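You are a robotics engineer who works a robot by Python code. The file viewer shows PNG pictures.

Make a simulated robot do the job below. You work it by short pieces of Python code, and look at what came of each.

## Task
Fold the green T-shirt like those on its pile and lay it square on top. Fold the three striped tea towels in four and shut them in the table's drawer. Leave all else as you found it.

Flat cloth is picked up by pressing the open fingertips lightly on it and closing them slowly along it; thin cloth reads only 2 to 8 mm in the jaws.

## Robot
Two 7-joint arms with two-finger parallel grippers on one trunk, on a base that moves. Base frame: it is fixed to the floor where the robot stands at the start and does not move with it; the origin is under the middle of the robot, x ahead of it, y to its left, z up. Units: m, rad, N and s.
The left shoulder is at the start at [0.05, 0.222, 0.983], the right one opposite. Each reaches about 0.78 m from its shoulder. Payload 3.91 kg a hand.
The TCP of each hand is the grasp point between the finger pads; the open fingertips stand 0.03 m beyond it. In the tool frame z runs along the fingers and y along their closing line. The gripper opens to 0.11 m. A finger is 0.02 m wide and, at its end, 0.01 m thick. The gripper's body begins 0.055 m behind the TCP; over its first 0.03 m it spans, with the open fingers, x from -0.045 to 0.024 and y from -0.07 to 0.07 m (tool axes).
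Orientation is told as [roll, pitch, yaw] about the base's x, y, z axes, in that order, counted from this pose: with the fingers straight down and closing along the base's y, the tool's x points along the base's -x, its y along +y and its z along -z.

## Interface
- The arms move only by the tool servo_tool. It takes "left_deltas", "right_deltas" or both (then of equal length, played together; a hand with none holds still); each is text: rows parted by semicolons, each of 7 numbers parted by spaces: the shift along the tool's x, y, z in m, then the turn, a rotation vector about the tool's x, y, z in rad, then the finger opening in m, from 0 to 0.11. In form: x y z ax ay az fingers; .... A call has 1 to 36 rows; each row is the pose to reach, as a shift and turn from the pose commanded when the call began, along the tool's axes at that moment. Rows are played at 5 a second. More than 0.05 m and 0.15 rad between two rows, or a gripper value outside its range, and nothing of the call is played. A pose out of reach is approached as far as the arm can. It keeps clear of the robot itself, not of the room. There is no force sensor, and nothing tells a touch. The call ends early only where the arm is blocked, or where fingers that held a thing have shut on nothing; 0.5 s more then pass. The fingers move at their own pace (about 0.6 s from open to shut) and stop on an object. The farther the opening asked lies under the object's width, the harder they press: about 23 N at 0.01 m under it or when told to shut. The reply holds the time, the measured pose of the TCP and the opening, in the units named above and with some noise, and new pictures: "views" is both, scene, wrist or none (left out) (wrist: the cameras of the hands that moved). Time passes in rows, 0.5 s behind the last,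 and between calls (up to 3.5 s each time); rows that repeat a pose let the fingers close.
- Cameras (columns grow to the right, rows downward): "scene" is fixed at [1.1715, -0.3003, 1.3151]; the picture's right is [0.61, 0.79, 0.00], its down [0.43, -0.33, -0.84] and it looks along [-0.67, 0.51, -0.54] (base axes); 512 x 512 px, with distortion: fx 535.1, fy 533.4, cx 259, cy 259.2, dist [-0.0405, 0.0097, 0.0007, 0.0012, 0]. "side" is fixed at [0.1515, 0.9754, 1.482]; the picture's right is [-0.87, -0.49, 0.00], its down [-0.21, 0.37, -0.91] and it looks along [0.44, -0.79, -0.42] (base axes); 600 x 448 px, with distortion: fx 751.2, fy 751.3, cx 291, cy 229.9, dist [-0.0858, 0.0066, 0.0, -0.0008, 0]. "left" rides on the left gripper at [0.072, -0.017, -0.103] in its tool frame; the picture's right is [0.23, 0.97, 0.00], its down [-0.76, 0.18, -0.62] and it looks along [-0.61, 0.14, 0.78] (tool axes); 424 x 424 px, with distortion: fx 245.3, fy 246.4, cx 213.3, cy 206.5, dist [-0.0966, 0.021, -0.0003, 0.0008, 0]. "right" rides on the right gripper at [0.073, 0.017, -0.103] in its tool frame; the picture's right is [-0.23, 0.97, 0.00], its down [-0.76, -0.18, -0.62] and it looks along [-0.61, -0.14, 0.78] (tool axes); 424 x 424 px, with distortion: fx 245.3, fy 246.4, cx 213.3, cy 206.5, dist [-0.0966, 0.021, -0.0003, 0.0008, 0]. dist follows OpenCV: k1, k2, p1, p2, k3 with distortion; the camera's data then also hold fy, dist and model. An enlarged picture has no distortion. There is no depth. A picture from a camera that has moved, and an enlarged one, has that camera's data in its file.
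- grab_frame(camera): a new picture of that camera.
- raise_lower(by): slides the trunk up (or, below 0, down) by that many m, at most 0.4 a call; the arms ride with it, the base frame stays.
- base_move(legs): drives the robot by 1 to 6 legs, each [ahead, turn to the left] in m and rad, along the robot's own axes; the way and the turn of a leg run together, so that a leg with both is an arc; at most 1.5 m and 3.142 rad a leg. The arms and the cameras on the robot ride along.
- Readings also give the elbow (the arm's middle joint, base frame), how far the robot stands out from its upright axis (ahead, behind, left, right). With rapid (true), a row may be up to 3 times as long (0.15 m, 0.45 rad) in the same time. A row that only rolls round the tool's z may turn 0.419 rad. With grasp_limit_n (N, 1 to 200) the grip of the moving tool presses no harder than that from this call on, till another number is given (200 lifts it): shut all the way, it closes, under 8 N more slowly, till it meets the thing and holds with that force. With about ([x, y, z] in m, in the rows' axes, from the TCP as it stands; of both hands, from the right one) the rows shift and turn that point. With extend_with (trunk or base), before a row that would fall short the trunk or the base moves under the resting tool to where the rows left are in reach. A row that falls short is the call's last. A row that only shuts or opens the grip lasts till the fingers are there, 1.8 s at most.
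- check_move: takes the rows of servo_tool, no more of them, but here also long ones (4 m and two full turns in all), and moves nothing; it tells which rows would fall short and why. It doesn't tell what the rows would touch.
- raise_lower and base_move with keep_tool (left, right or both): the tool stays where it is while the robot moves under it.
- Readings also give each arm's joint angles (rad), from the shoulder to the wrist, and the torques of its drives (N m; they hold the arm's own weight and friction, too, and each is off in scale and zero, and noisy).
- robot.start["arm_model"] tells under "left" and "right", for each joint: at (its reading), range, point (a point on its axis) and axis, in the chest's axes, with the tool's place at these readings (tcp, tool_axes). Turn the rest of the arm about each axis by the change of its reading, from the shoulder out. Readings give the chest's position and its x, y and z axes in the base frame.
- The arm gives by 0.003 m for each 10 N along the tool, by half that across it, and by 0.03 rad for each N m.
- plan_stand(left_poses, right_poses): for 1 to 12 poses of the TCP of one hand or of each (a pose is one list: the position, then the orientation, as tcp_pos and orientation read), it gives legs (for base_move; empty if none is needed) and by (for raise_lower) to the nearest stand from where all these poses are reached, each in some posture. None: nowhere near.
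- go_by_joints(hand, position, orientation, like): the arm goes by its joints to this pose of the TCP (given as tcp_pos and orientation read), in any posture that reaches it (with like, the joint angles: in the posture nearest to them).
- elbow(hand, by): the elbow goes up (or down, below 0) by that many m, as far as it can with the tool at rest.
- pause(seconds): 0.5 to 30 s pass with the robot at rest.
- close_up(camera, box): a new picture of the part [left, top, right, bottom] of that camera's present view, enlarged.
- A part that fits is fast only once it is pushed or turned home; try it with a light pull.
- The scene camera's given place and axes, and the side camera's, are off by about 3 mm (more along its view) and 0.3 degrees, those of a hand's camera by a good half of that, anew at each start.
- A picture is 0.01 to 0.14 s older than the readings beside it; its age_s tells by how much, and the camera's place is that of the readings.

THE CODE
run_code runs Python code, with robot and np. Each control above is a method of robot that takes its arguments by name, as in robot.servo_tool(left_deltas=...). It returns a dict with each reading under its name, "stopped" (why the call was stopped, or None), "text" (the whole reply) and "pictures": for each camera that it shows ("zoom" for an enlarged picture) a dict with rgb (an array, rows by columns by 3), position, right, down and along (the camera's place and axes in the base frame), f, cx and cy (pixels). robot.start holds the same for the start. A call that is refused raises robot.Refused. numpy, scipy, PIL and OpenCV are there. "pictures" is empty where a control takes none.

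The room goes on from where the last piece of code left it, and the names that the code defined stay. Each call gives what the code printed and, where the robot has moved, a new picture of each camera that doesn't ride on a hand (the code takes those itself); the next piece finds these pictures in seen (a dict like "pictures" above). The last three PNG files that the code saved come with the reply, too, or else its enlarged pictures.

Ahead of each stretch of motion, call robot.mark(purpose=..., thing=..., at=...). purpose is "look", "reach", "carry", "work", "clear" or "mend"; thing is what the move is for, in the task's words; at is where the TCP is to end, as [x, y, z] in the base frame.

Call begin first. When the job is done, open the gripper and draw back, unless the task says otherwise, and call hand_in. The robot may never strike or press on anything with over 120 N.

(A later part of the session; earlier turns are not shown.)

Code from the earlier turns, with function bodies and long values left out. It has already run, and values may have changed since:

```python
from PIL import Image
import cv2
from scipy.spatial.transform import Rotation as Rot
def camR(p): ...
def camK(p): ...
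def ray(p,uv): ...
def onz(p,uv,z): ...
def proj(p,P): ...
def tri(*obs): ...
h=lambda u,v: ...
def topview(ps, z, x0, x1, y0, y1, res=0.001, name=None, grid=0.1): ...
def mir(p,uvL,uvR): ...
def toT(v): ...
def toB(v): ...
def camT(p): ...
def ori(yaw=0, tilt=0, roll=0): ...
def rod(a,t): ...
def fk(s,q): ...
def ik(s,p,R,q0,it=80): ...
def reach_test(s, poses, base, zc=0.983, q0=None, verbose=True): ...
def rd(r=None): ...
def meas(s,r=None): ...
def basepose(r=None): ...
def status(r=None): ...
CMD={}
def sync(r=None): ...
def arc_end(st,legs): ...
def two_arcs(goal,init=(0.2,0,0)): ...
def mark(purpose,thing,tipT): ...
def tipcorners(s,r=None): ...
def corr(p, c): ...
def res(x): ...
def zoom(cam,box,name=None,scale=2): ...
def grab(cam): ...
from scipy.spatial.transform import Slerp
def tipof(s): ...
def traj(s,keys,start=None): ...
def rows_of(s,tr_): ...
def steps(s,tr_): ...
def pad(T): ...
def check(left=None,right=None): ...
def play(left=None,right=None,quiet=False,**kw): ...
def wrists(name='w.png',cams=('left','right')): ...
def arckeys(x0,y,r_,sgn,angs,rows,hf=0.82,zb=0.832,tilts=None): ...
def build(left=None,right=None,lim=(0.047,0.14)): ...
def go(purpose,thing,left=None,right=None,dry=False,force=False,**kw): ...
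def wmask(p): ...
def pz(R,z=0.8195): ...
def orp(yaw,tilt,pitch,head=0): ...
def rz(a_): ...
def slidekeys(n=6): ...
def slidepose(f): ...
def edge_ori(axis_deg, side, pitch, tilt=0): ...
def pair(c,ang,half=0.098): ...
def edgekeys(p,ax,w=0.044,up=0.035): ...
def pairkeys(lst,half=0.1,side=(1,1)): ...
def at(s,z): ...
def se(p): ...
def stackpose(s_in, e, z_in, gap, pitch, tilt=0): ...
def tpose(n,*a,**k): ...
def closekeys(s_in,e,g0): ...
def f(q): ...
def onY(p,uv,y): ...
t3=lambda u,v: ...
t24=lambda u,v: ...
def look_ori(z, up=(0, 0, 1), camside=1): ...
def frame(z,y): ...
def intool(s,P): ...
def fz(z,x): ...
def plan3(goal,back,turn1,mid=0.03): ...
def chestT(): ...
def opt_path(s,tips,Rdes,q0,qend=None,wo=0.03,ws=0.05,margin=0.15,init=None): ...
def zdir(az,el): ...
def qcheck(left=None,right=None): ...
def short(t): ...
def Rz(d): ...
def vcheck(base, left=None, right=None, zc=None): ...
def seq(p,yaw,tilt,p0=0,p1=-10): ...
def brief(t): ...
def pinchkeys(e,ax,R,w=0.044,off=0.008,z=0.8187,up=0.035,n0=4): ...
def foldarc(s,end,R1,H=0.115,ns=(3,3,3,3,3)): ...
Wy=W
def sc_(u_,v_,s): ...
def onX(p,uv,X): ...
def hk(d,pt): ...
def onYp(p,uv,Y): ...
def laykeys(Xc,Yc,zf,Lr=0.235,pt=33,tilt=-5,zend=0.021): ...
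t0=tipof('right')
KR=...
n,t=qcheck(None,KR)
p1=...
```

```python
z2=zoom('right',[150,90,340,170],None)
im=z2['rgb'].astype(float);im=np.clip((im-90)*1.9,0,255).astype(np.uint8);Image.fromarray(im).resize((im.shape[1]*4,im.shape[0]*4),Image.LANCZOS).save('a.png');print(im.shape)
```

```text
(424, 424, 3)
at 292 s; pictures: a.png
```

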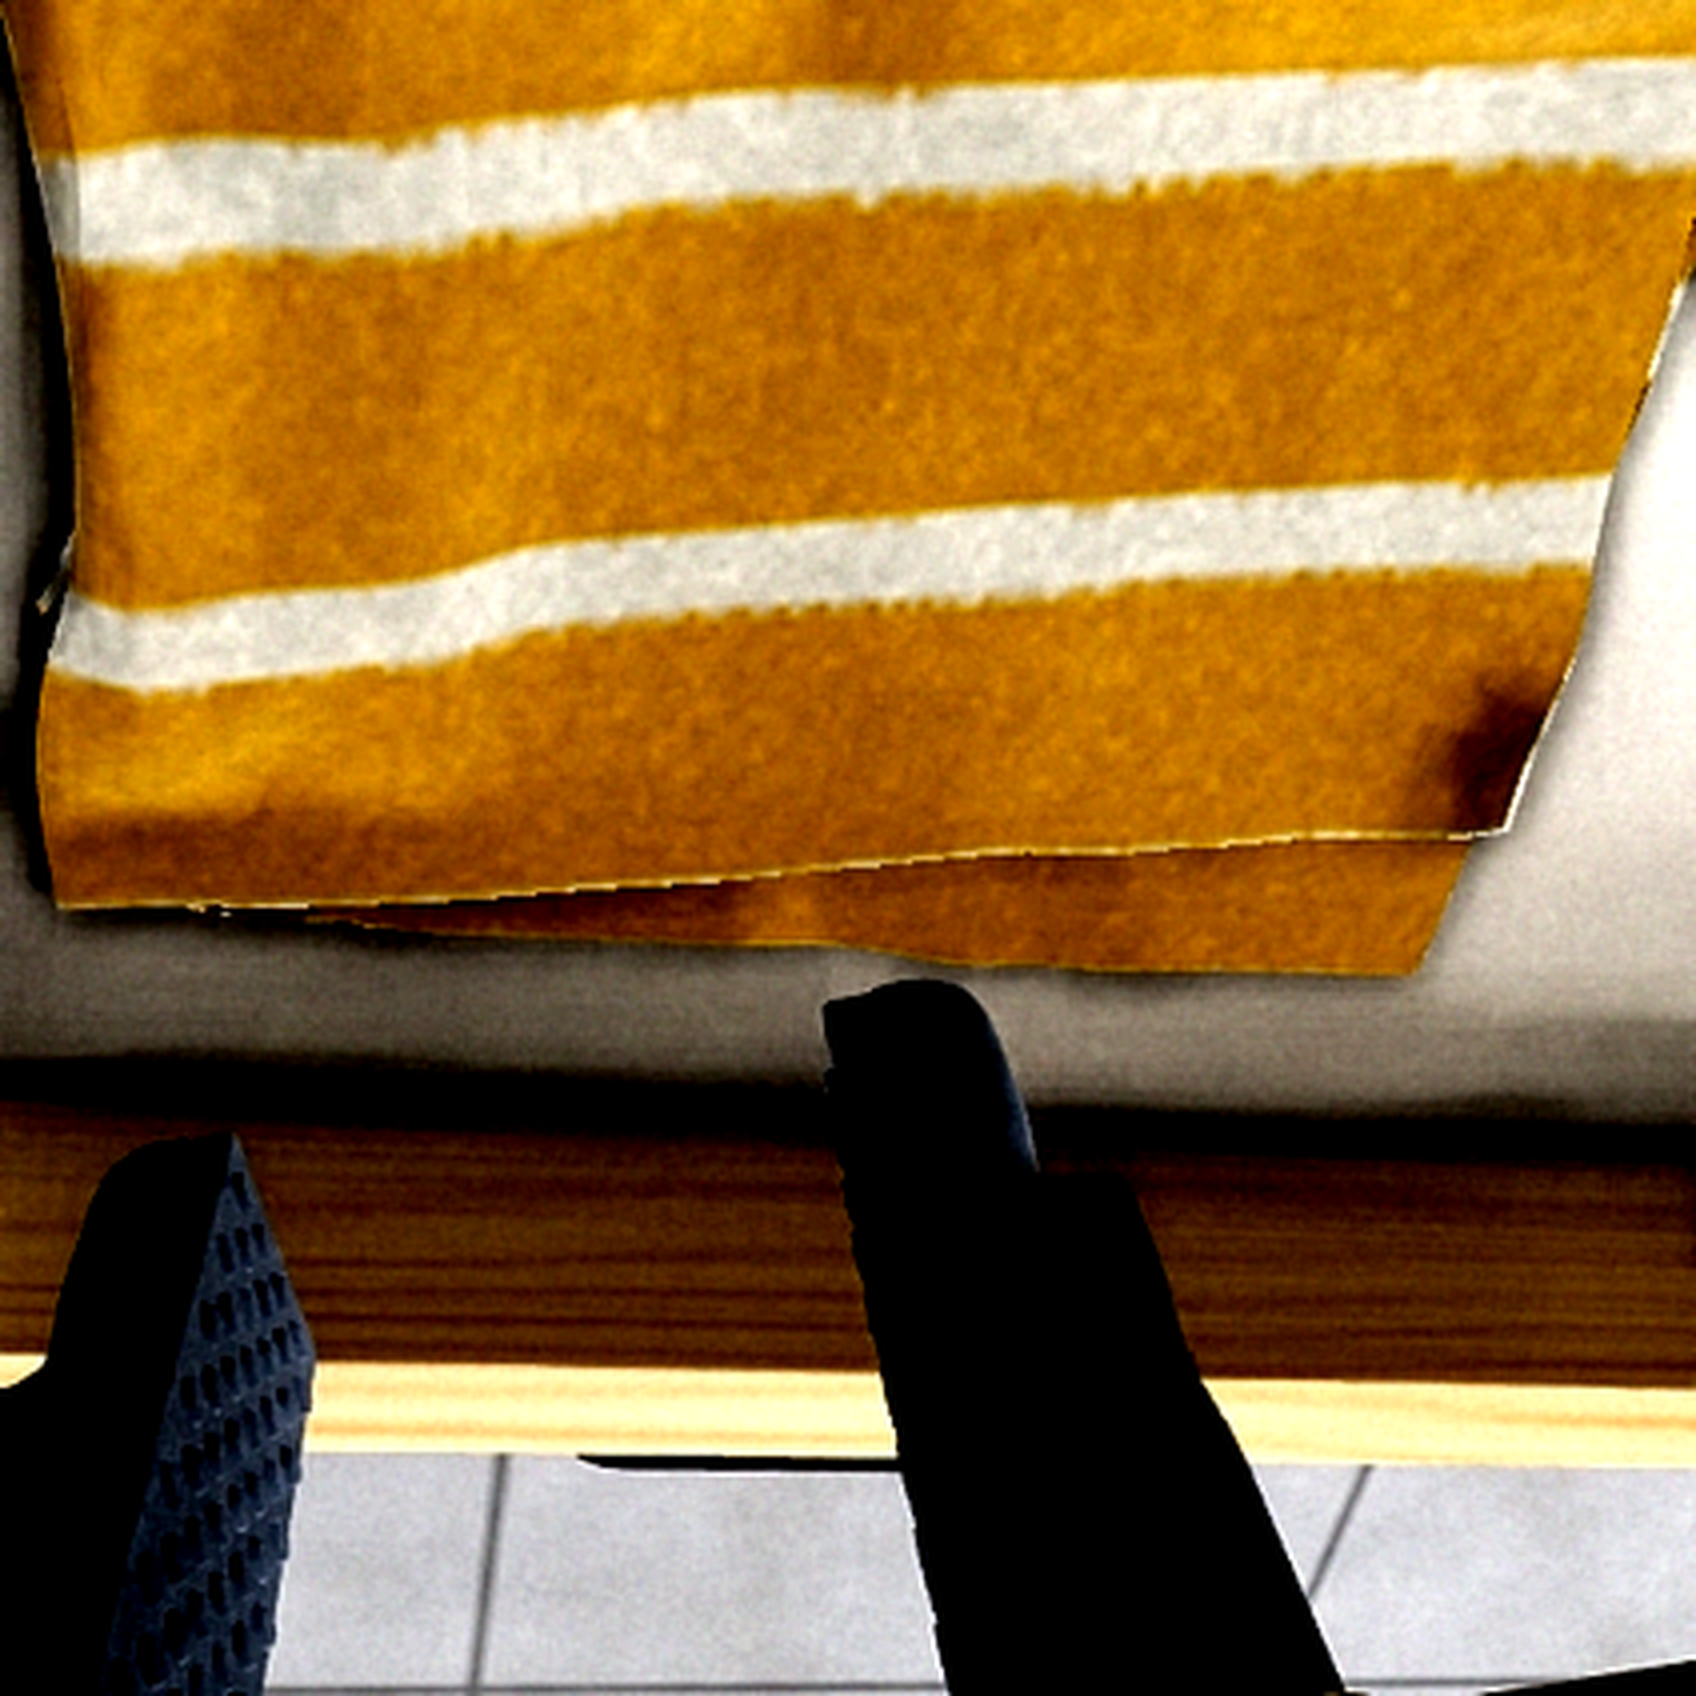

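```python
z2=zoom('right',[270,0,420,150],None)
Image.fromarray(z2['rgb']).resize((1272,1272),Image.LANCZOS).save('a.png')
z3=zoom('right',[135,70,195,130],None)
Image.fromarray(z3['rgb']).resize((848,848),Image.LANCZOS).save('b.png')
```

```text
at 292 s; pictures: a.png, b.png
```

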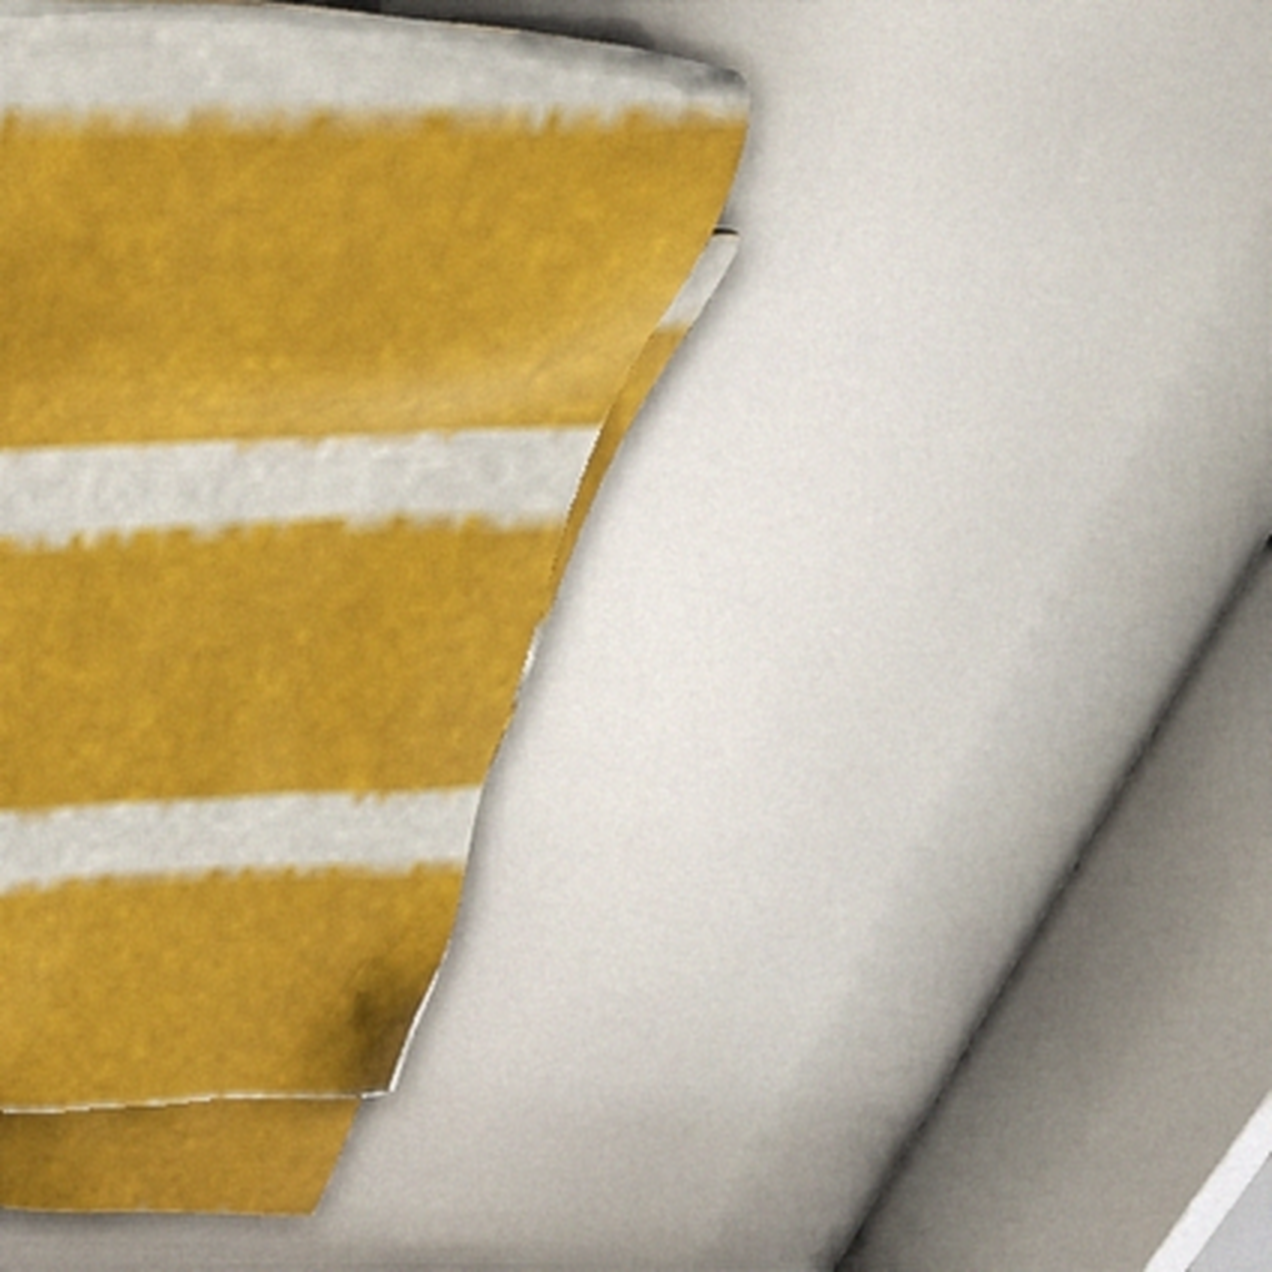

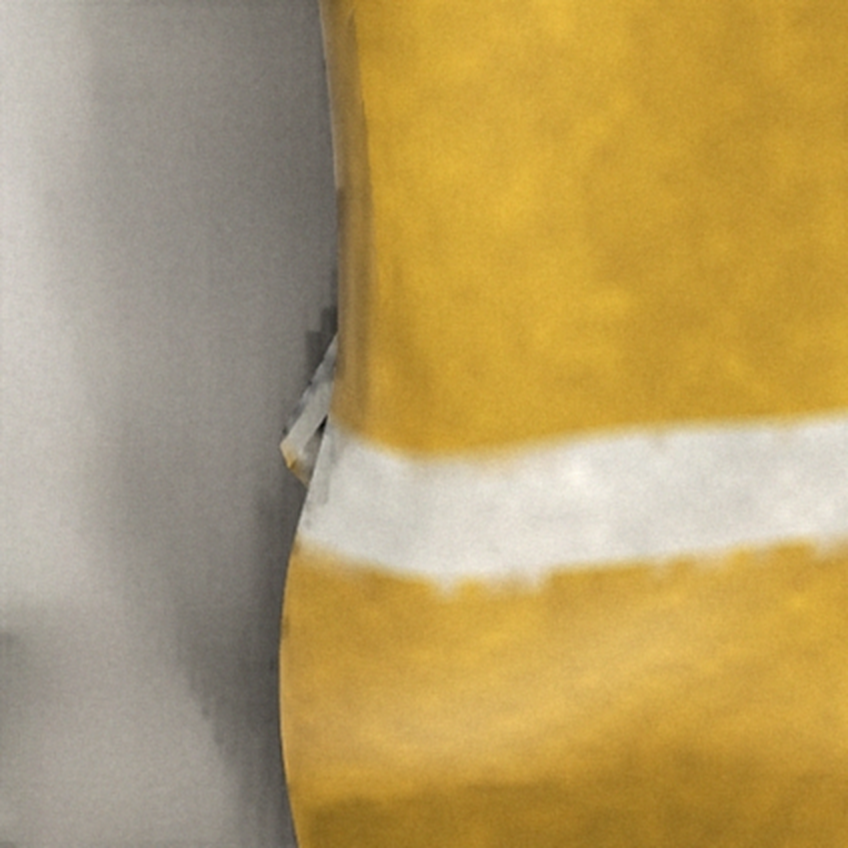

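```python
mark('reach','red tea towel',[0.737,-0.385,1.03])
r=robot.base_move(legs=[[0.0,np.radians(-44)]],keep_tool='right');print(r['text'][:300]);rd(r);sync();status()
a=zoom('side',[275,130,385,212],'a.png',2);W=wrists()
```

```text
time: 298.6
left_tcp_pos: [0.8079, -0.1801, 1.0298]
left_orientation: [0.002, -0.14, 0.532]
left_width: 0.0445
left_joint angles: [2.196, 0.766, -2.051, 2.084, -1.302, 1.44, -0.885]
left_joint torques: [10.71, -1.29, 5.05, -1.99, -0.1, 0.09, 0.1]
left_elbow: [0.805, 0.089, 1.274]
right_tcp_pos: [0.6
left tip [ 0.7361 -0.3851  1.0001] yaw/tilt/roll [15.2  8.   0.1] w 0.0445 q [ 2.2   0.77 -2.05  2.08 -1.3   1.44 -0.88] elb [ 0.8  -0.13  1.27]
right tip [ 0.4118 -0.861   0.929 ] yaw/tilt/roll [-161.2    2.9    7.5] w 0.04 q [ 1.4   1.04 -1.33  1.54 -1.8   1.62 -0.66] elb [ 0.15 -0.72  1.12]
t 298.6 base [  0.3318  -0.2421 -46.4762] chest z 1.1485 stopped: None
at 299 s; pictures: scene, side, a.png, w.png
```

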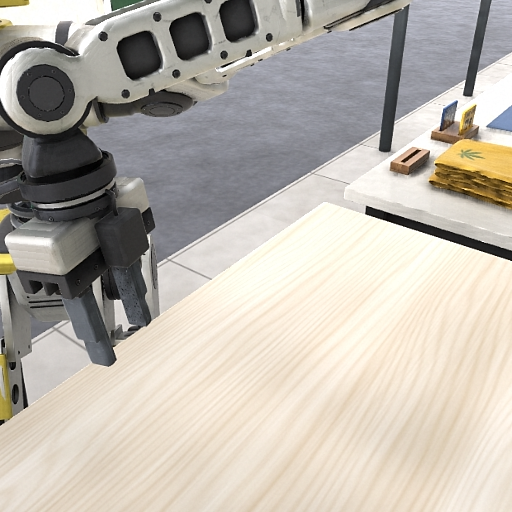

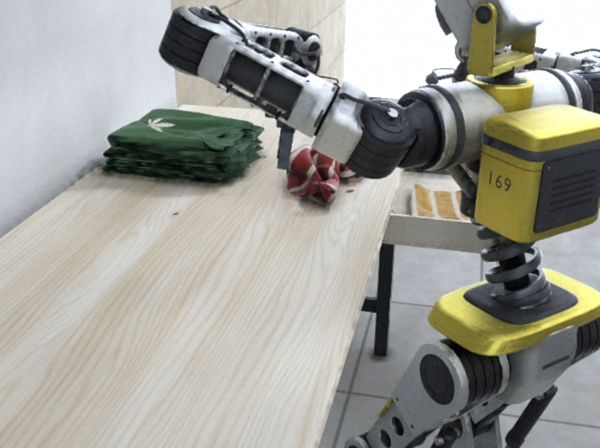

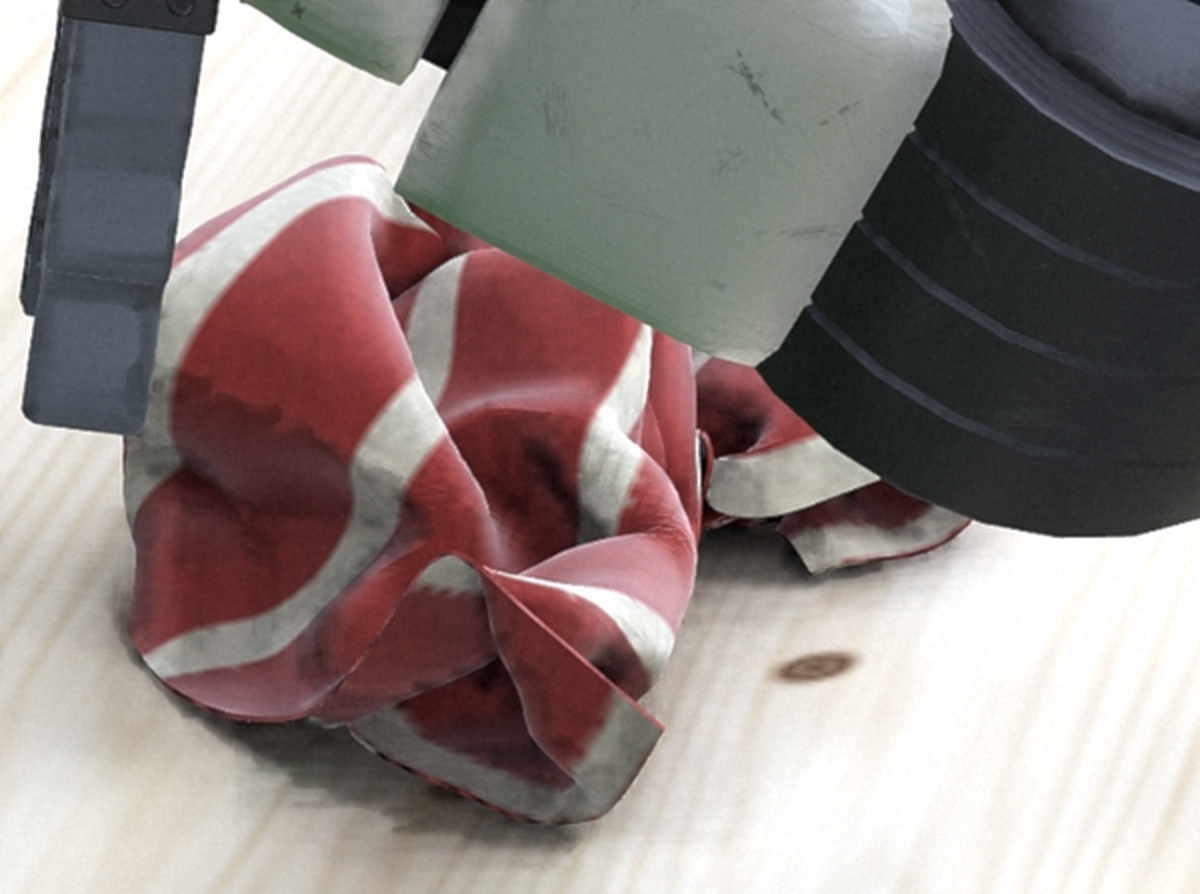

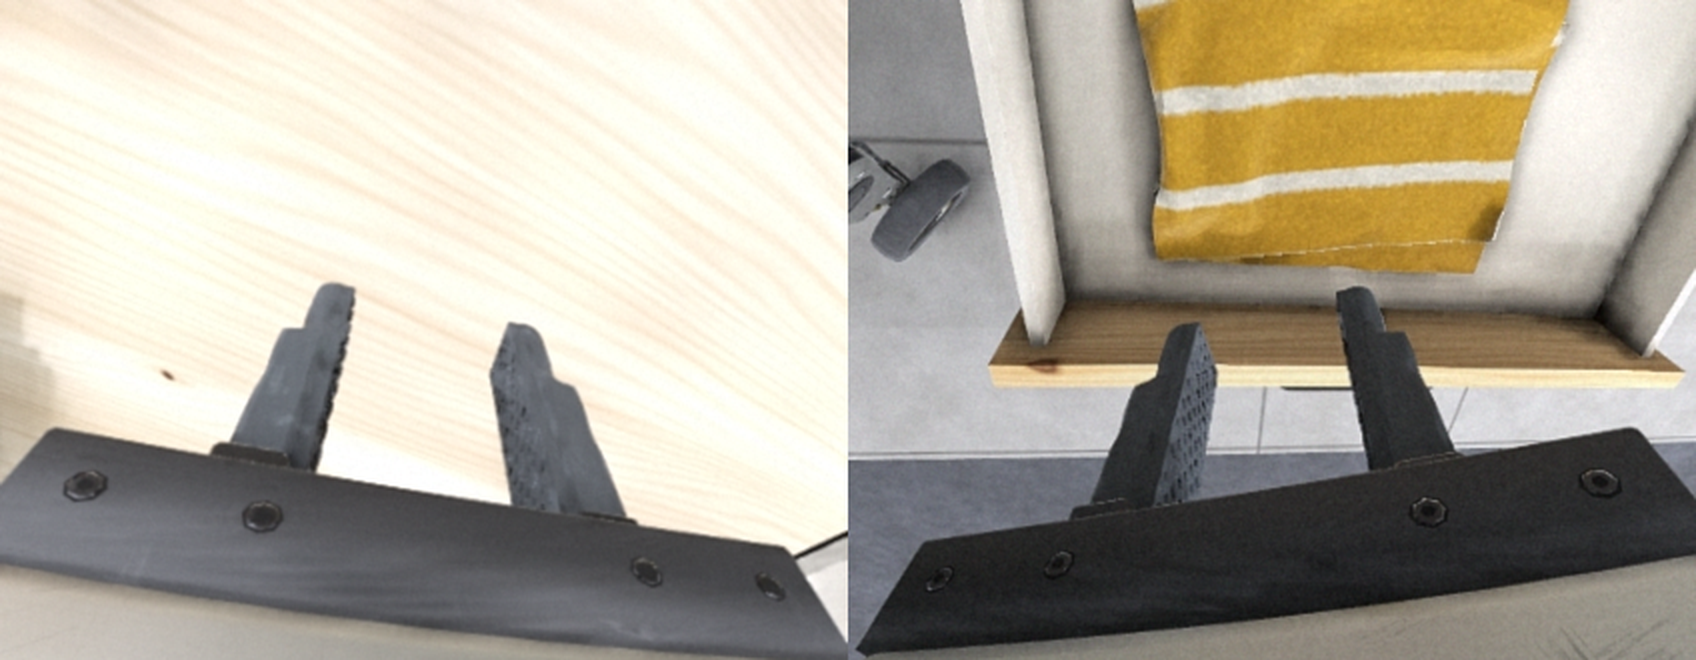

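```python
pw=Wy[1]
Image.fromarray(pw['rgb'][85:235,0:200]).resize((1400,1050),Image.LANCZOS).save('b.png')
for nm,s_,w_ in [('A',(663,728),(349,208)),('A short-edge apex',(483,568),(359,306)),('A white low',(600,812),(318,250)),('B',(812,573),(128,262)),('B loop',(970,520),(42,248))]:
    print(nm,tri((a,h(*s_)),(pw,h(*w_))))
print(onz(a,h(812,573),0.821),onz(a,h(778,528),0.823),onz(a,h(600,820),0.821),onz(a,h(350,725),0.821))
```

```text
A (array([ 0.6735, -0.6071,  0.8489]), [0.0001, 0.0001])
A short-edge apex (array([ 0.7158, -0.6183,  0.8779]), [0.0034, 0.0034])
A white low (array([ 0.701 , -0.6457,  0.8176]), [0.0094, 0.0094])
B (array([ 0.6719, -0.7755,  0.8189]), [0.0011, 0.0011])
B loop (array([ 0.6437, -0.8279,  0.8139]), [0.0002, 0.0002])
[ 0.6699 -0.769   0.821 ] [ 0.6812 -0.7893  0.823 ] [ 0.6886 -0.6216  0.821 ] [ 0.7499 -0.6593  0.821 ]
at 299 s; pictures: b.png
```

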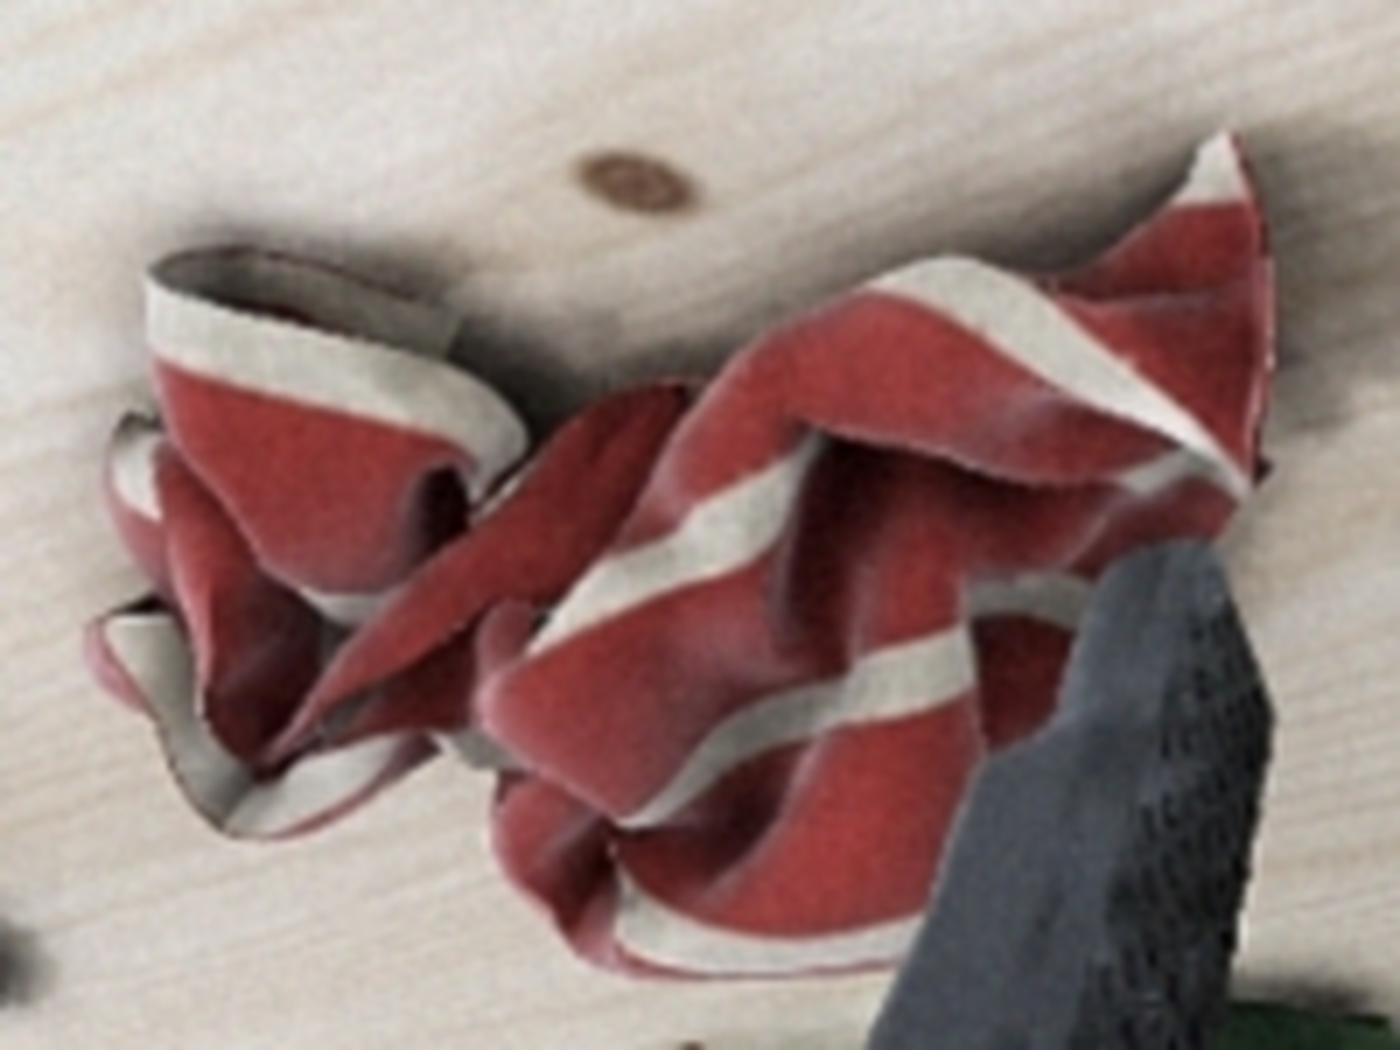

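```python
def zy(z,y):
    z=np.array(z,float);z/=np.linalg.norm(z);y=np.array(y,float);y=y-z*(y@z);y/=np.linalg.norm(y);return np.array([np.cross(y,z),y,z]).T
RA=zy((0.53,-0.43,-0.73),(0.42,0.88,-0.22));print(np.round(RA.T,2))
PA=np.array([0.694,-0.619,0.839])
RB=ori(-25,38,0);PB=np.array([0.668,-0.79,0.826])
KL=[(5,np.array([0.68,-0.47,0.97]),None,0.03),(6,PA-0.075*RA[:,2],RA,0.026)]
KL[0]=(5,KL[0][1],Slerp([0,1],Rot.from_matrix([CMD['left'][1],RA]))(0.5).as_matrix(),0.03)
KR=[(5,np.array([0.50,-0.84,0.97]),ori(-90,15,0),0.04),(6,PB-0.09*RB[:,2],RB,0.04)]
n,t=qcheck(KL,KR);print(n,brief(short(t)))
if 'every row' in t:
    go('reach','red tea towel',KL,KR)
    zl=zoom('left',[110,40,330,260],'a.png',2);zr=zoom('right',[100,40,320,260],'b.png',2);W=wrists()
```

```text
[[-0.74  0.19 -0.65]
 [ 0.42  0.88 -0.22]
 [ 0.53 -0.43 -0.73]]
21 every row is in reach
rows 21 {'left': array([0.019, 0.052]), 'right': array([0.021, 0.139])}
every row is in reach
left tip [ 0.6541 -0.5869  0.8937] yaw/tilt/roll [-14.6  40.2 -16.6] w 0.0273 q [ 1.9  -0.02 -2.2   1.87 -2.15  1.24 -0.59] elb [ 0.71 -0.35  1.23]
right tip [ 0.6182 -0.7662  0.897 ] yaw/tilt/roll [-25.   38.    0.2] w 0.04 q [ 1.32  0.82 -1.5   1.75 -2.17  0.95 -2.43] elb [ 0.21 -0.73  1.1 ]
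t 303.3 base [  0.3318  -0.2421 -46.4762] chest z 1.1485 stopped: None
lag {'left': array([ 0.    , -0.0001,  0.    ]), 'right': array([0.0004, 0.0003, 0.    ])}
at 303 s; pictures: scene, side, a.png, b.png, w.png
```

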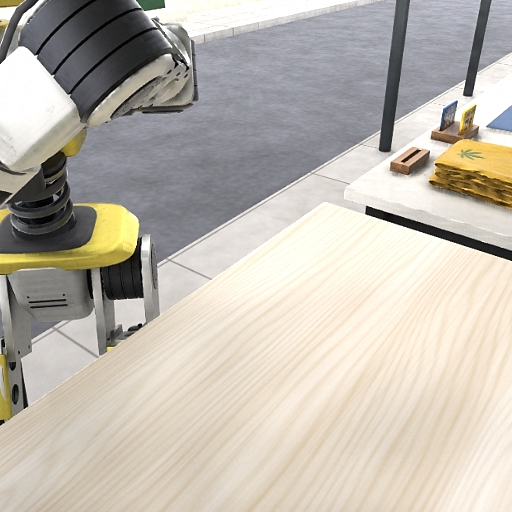

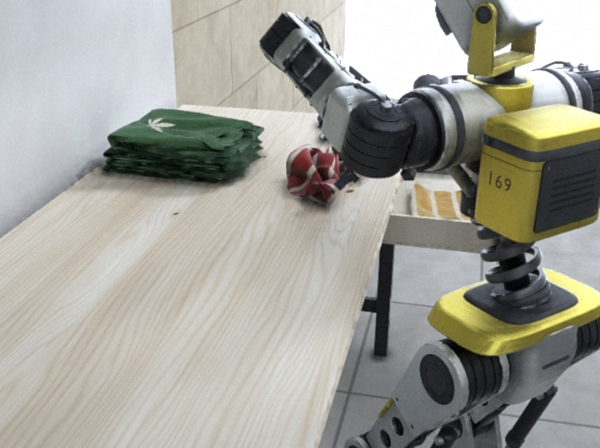

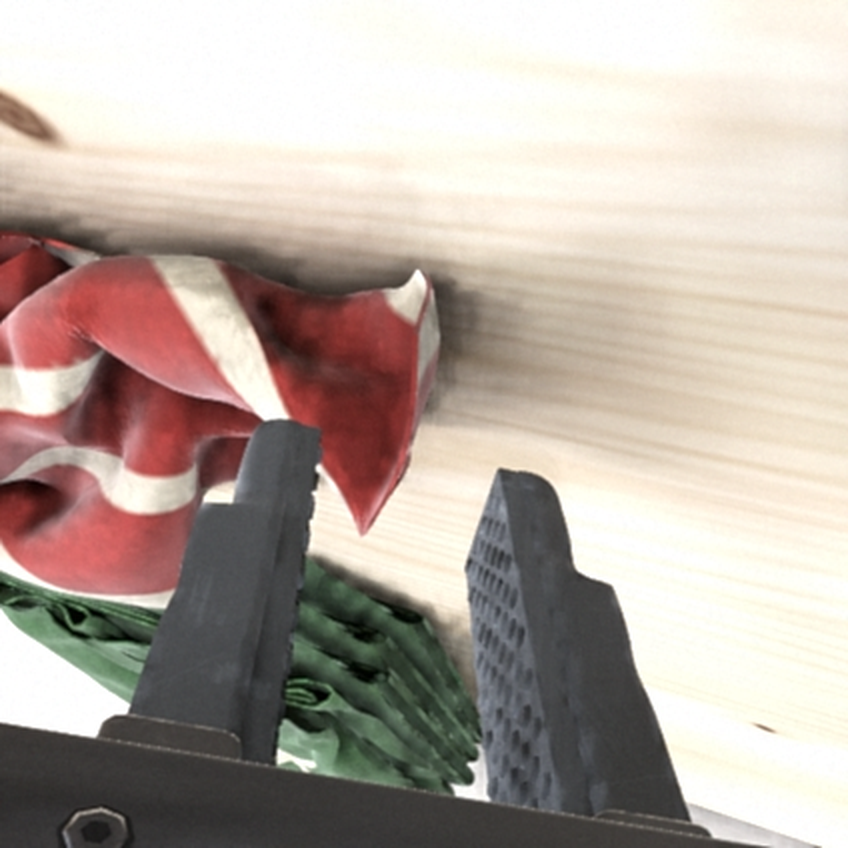

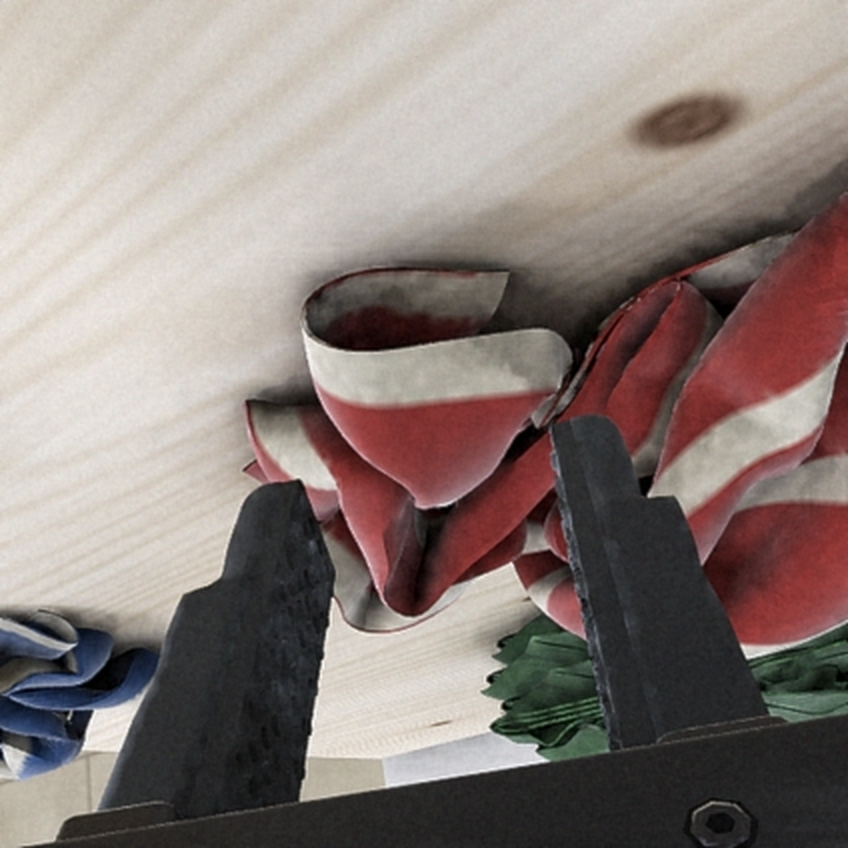

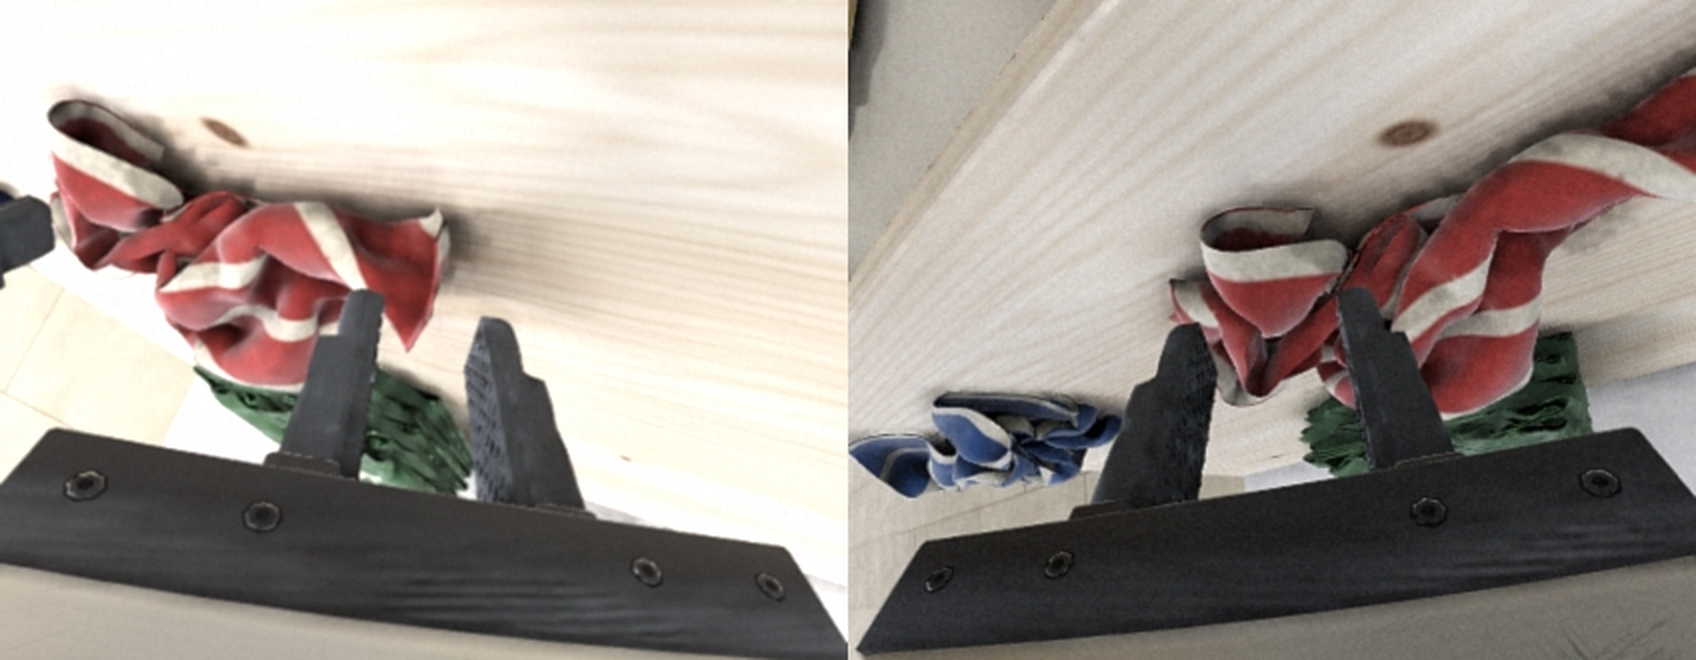

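```python
zl2=zoom('left',[10,30,120,140],'a.png',2);zr2=zoom('right',[165,80,265,180],'b.png',2)
print('A',tri((zl,h(419,270)),(a,h(663,728))),tri((zl,h(419,270)),(pw,h(349,208))))
print('apex',tri((zl,h(363,535)),(a,h(483,568))))
print('low',onz(zl,h(440,335),0.822),tri((zl,h(440,335)),(a,h(600,815))))
print('B',tri((zr,h(509,272)),(W[0],h(165,147))))
for uv in [(509,272),(450,270),(400,268),(360,270),(330,283),(490,320)]:print(uv,np.round(onz(zr,h(*uv),0.8225),4))
print('up R',tri((zr,h(545,328)),(W[0],h(176,184))))
print('up L',tri((zr,h(305,325)),(W[0],h(50,122))))
```

```text
A (array([ 0.6714, -0.6092,  0.843 ]), [0.0052, 0.0052]) (array([ 0.684 , -0.6143,  0.8277]), [0.0015, 0.0015])
apex (array([ 0.7132, -0.6166,  0.8784]), [0.002, 0.002])
low [ 0.7149 -0.6195  0.822 ] (array([ 0.6877, -0.6063,  0.8339]), [0.0053, 0.0053])
B (array([ 0.672 , -0.77  ,  0.8209]), [0.0004, 0.0004])
(509, 272) [ 0.6706 -0.7693  0.8225]
(450, 270) [ 0.6595 -0.7789  0.8225]
(400, 268) [ 0.6503 -0.7867  0.8225]
(360, 270) [ 0.6441 -0.7936  0.8225]
(330, 283) [ 0.6426 -0.8015  0.8225]
(490, 320) [ 0.6835 -0.7828  0.8225]
up R (array([ 0.6872, -0.7698,  0.8303]), [0.0005, 0.0005])
up L (array([ 0.6369, -0.8044,  0.8377]), [0.0026, 0.0026])
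at 303 s; pictures: a.png, b.png
```

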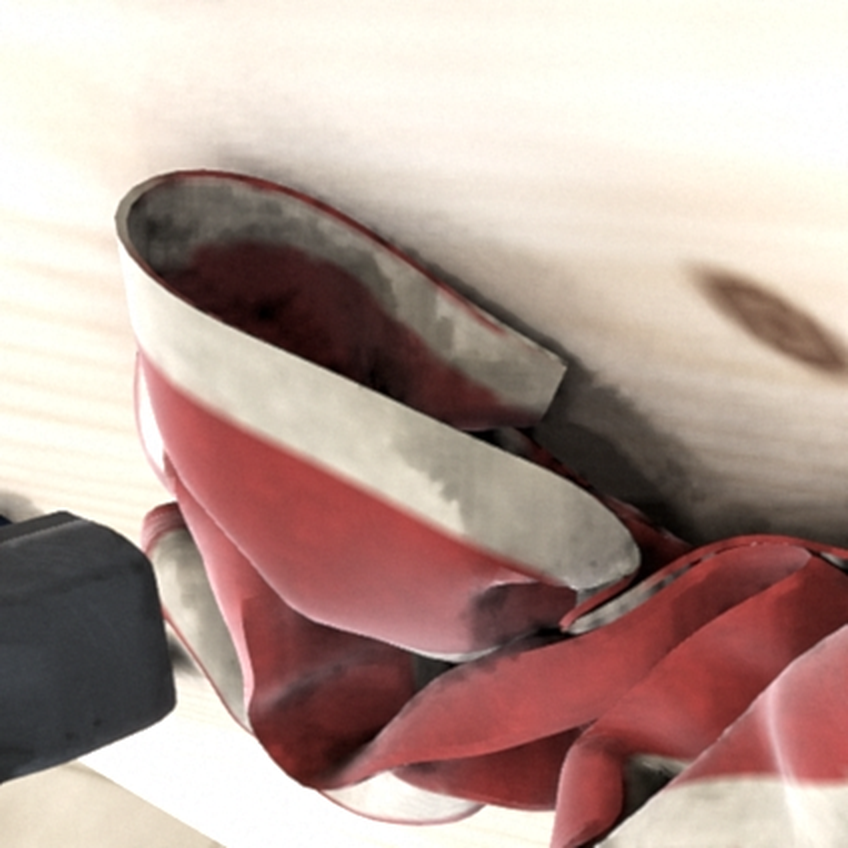

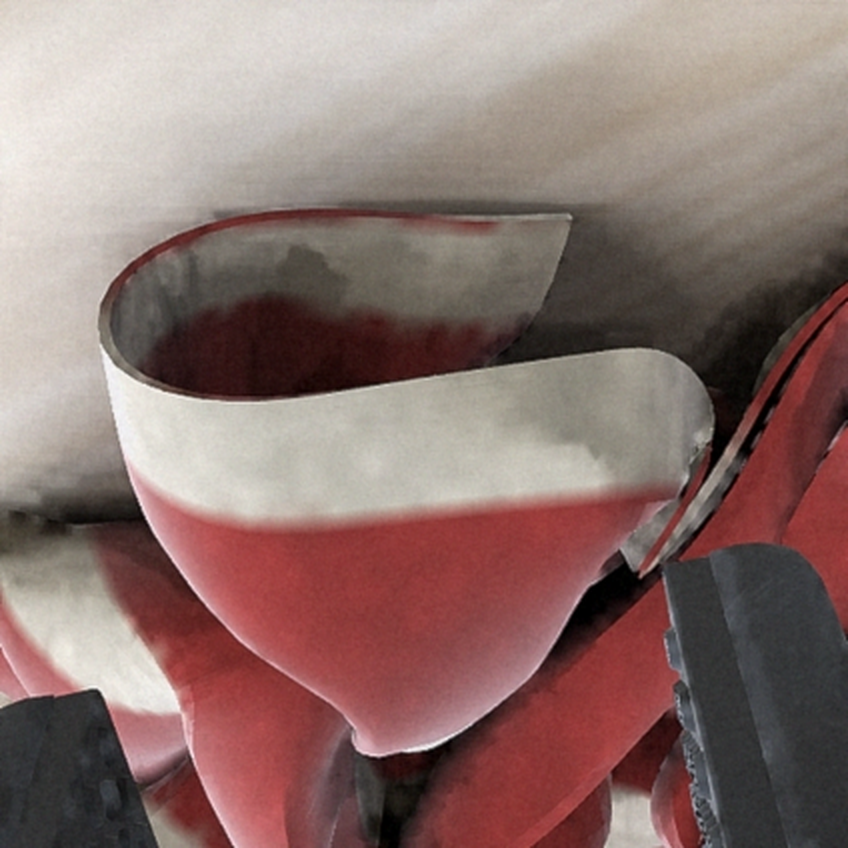

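```python
zl3=zoom('left',[185,90,265,200],None)
im=cv2.resize(zl3['rgb'],None,fx=2.4,fy=2.4,interpolation=cv2.INTER_CUBIC).copy()
for P,c in [((0.6735,-0.6071,0.8489),(0,255,0)),((0.7132,-0.6166,0.8784),(0,0,255)),((0.6886,-0.6216,0.821),(255,0,255)),(PA,(0,255,255))]:
    uv=proj(zl3,np.array(P));cv2.circle(im,tuple(int((x+0.5)*2.4) for x in uv),6,c,2)
Image.fromarray(im).save('a.png');a2=zoom('side',[300,165,360,210],'b.png',2)
```

```text
at 303 s; pictures: a.png, b.png
```

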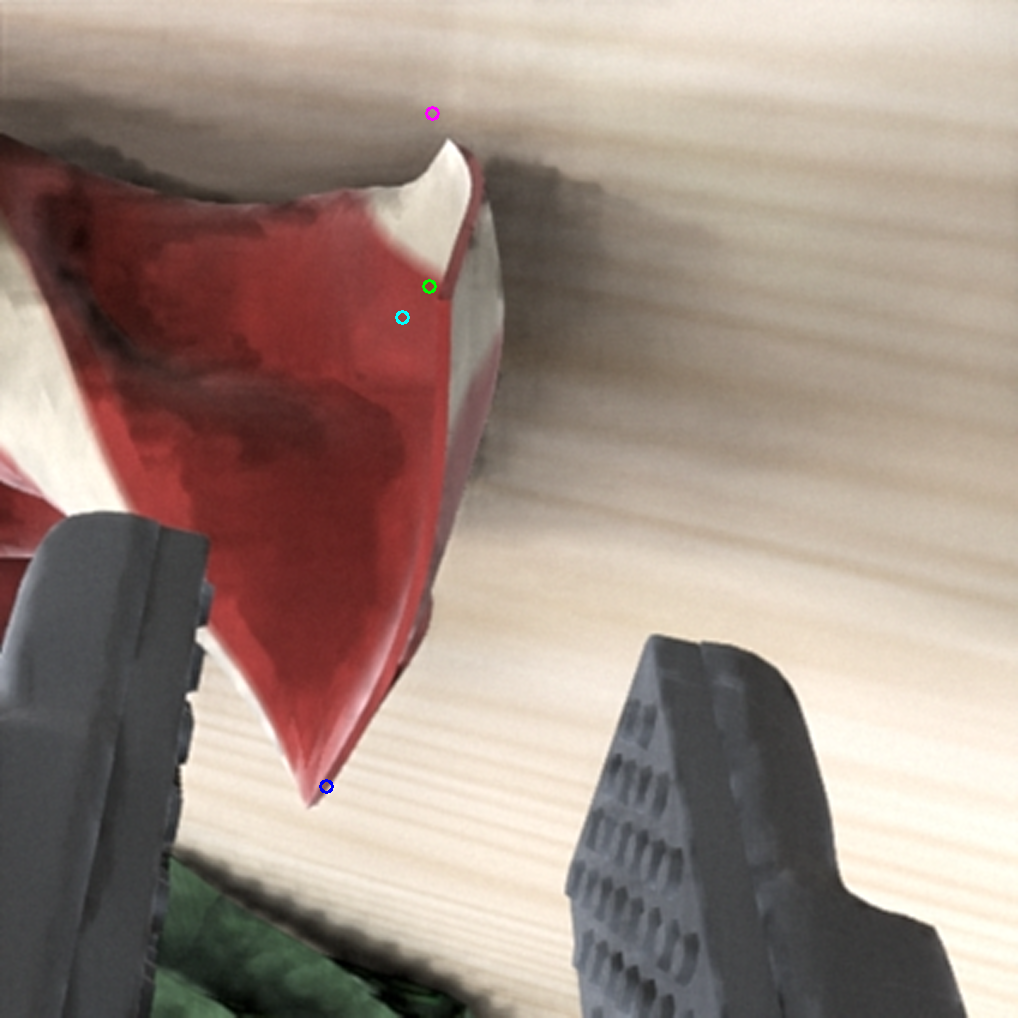

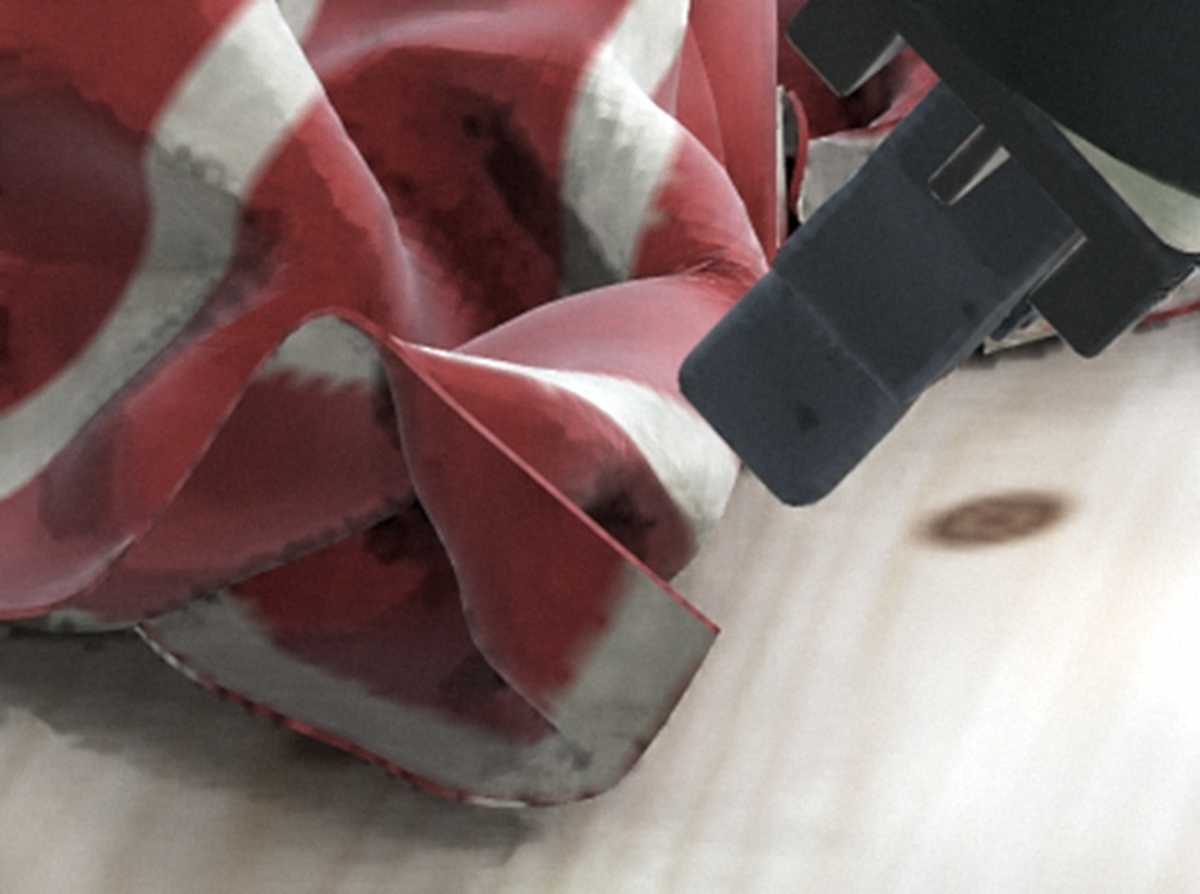

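```python
PA=np.array([0.692,-0.6165,0.840])
KL=[(5,PA,RA,0.024),(1,None,None,0.0),(1,None,None,0.0),(3,PA+[-0.005,0.01,0.06],None,None)]
n,t=qcheck(KL,None);print(n,brief(short(t)))
if 'every row' in t:
    go('reach','red tea towel',KL,None)
    zl=zoom('left',[130,60,310,240],'a.png',2);a2=zoom('side',[290,140,380,210],'b.png',2)
```

```text
10 every row is in reach
rows 10 {'left': array([0.029, 0.   ])}
every row is in reach
left tip [ 0.687  -0.6066  0.9002] yaw/tilt/roll [-14.6  40.3 -16.6] w 0.0021 q [ 1.87  0.05 -2.18  1.78 -2.16  1.2  -0.72] elb [ 0.73 -0.33  1.23]
right tip [ 0.6179 -0.7665  0.897 ] yaw/tilt/roll [-25.2  38.    0.2] w 0.04 q [ 1.33  0.82 -1.5   1.75 -2.17  0.95 -2.43] elb [ 0.21 -0.73  1.1 ]
t 306.5 base [  0.3318  -0.2421 -46.4762] chest z 1.1483 stopped: None
lag {'left': array([ 0.0001, -0.0001,  0.0002])}
at 306 s; pictures: scene, side, a.png, b.png
```

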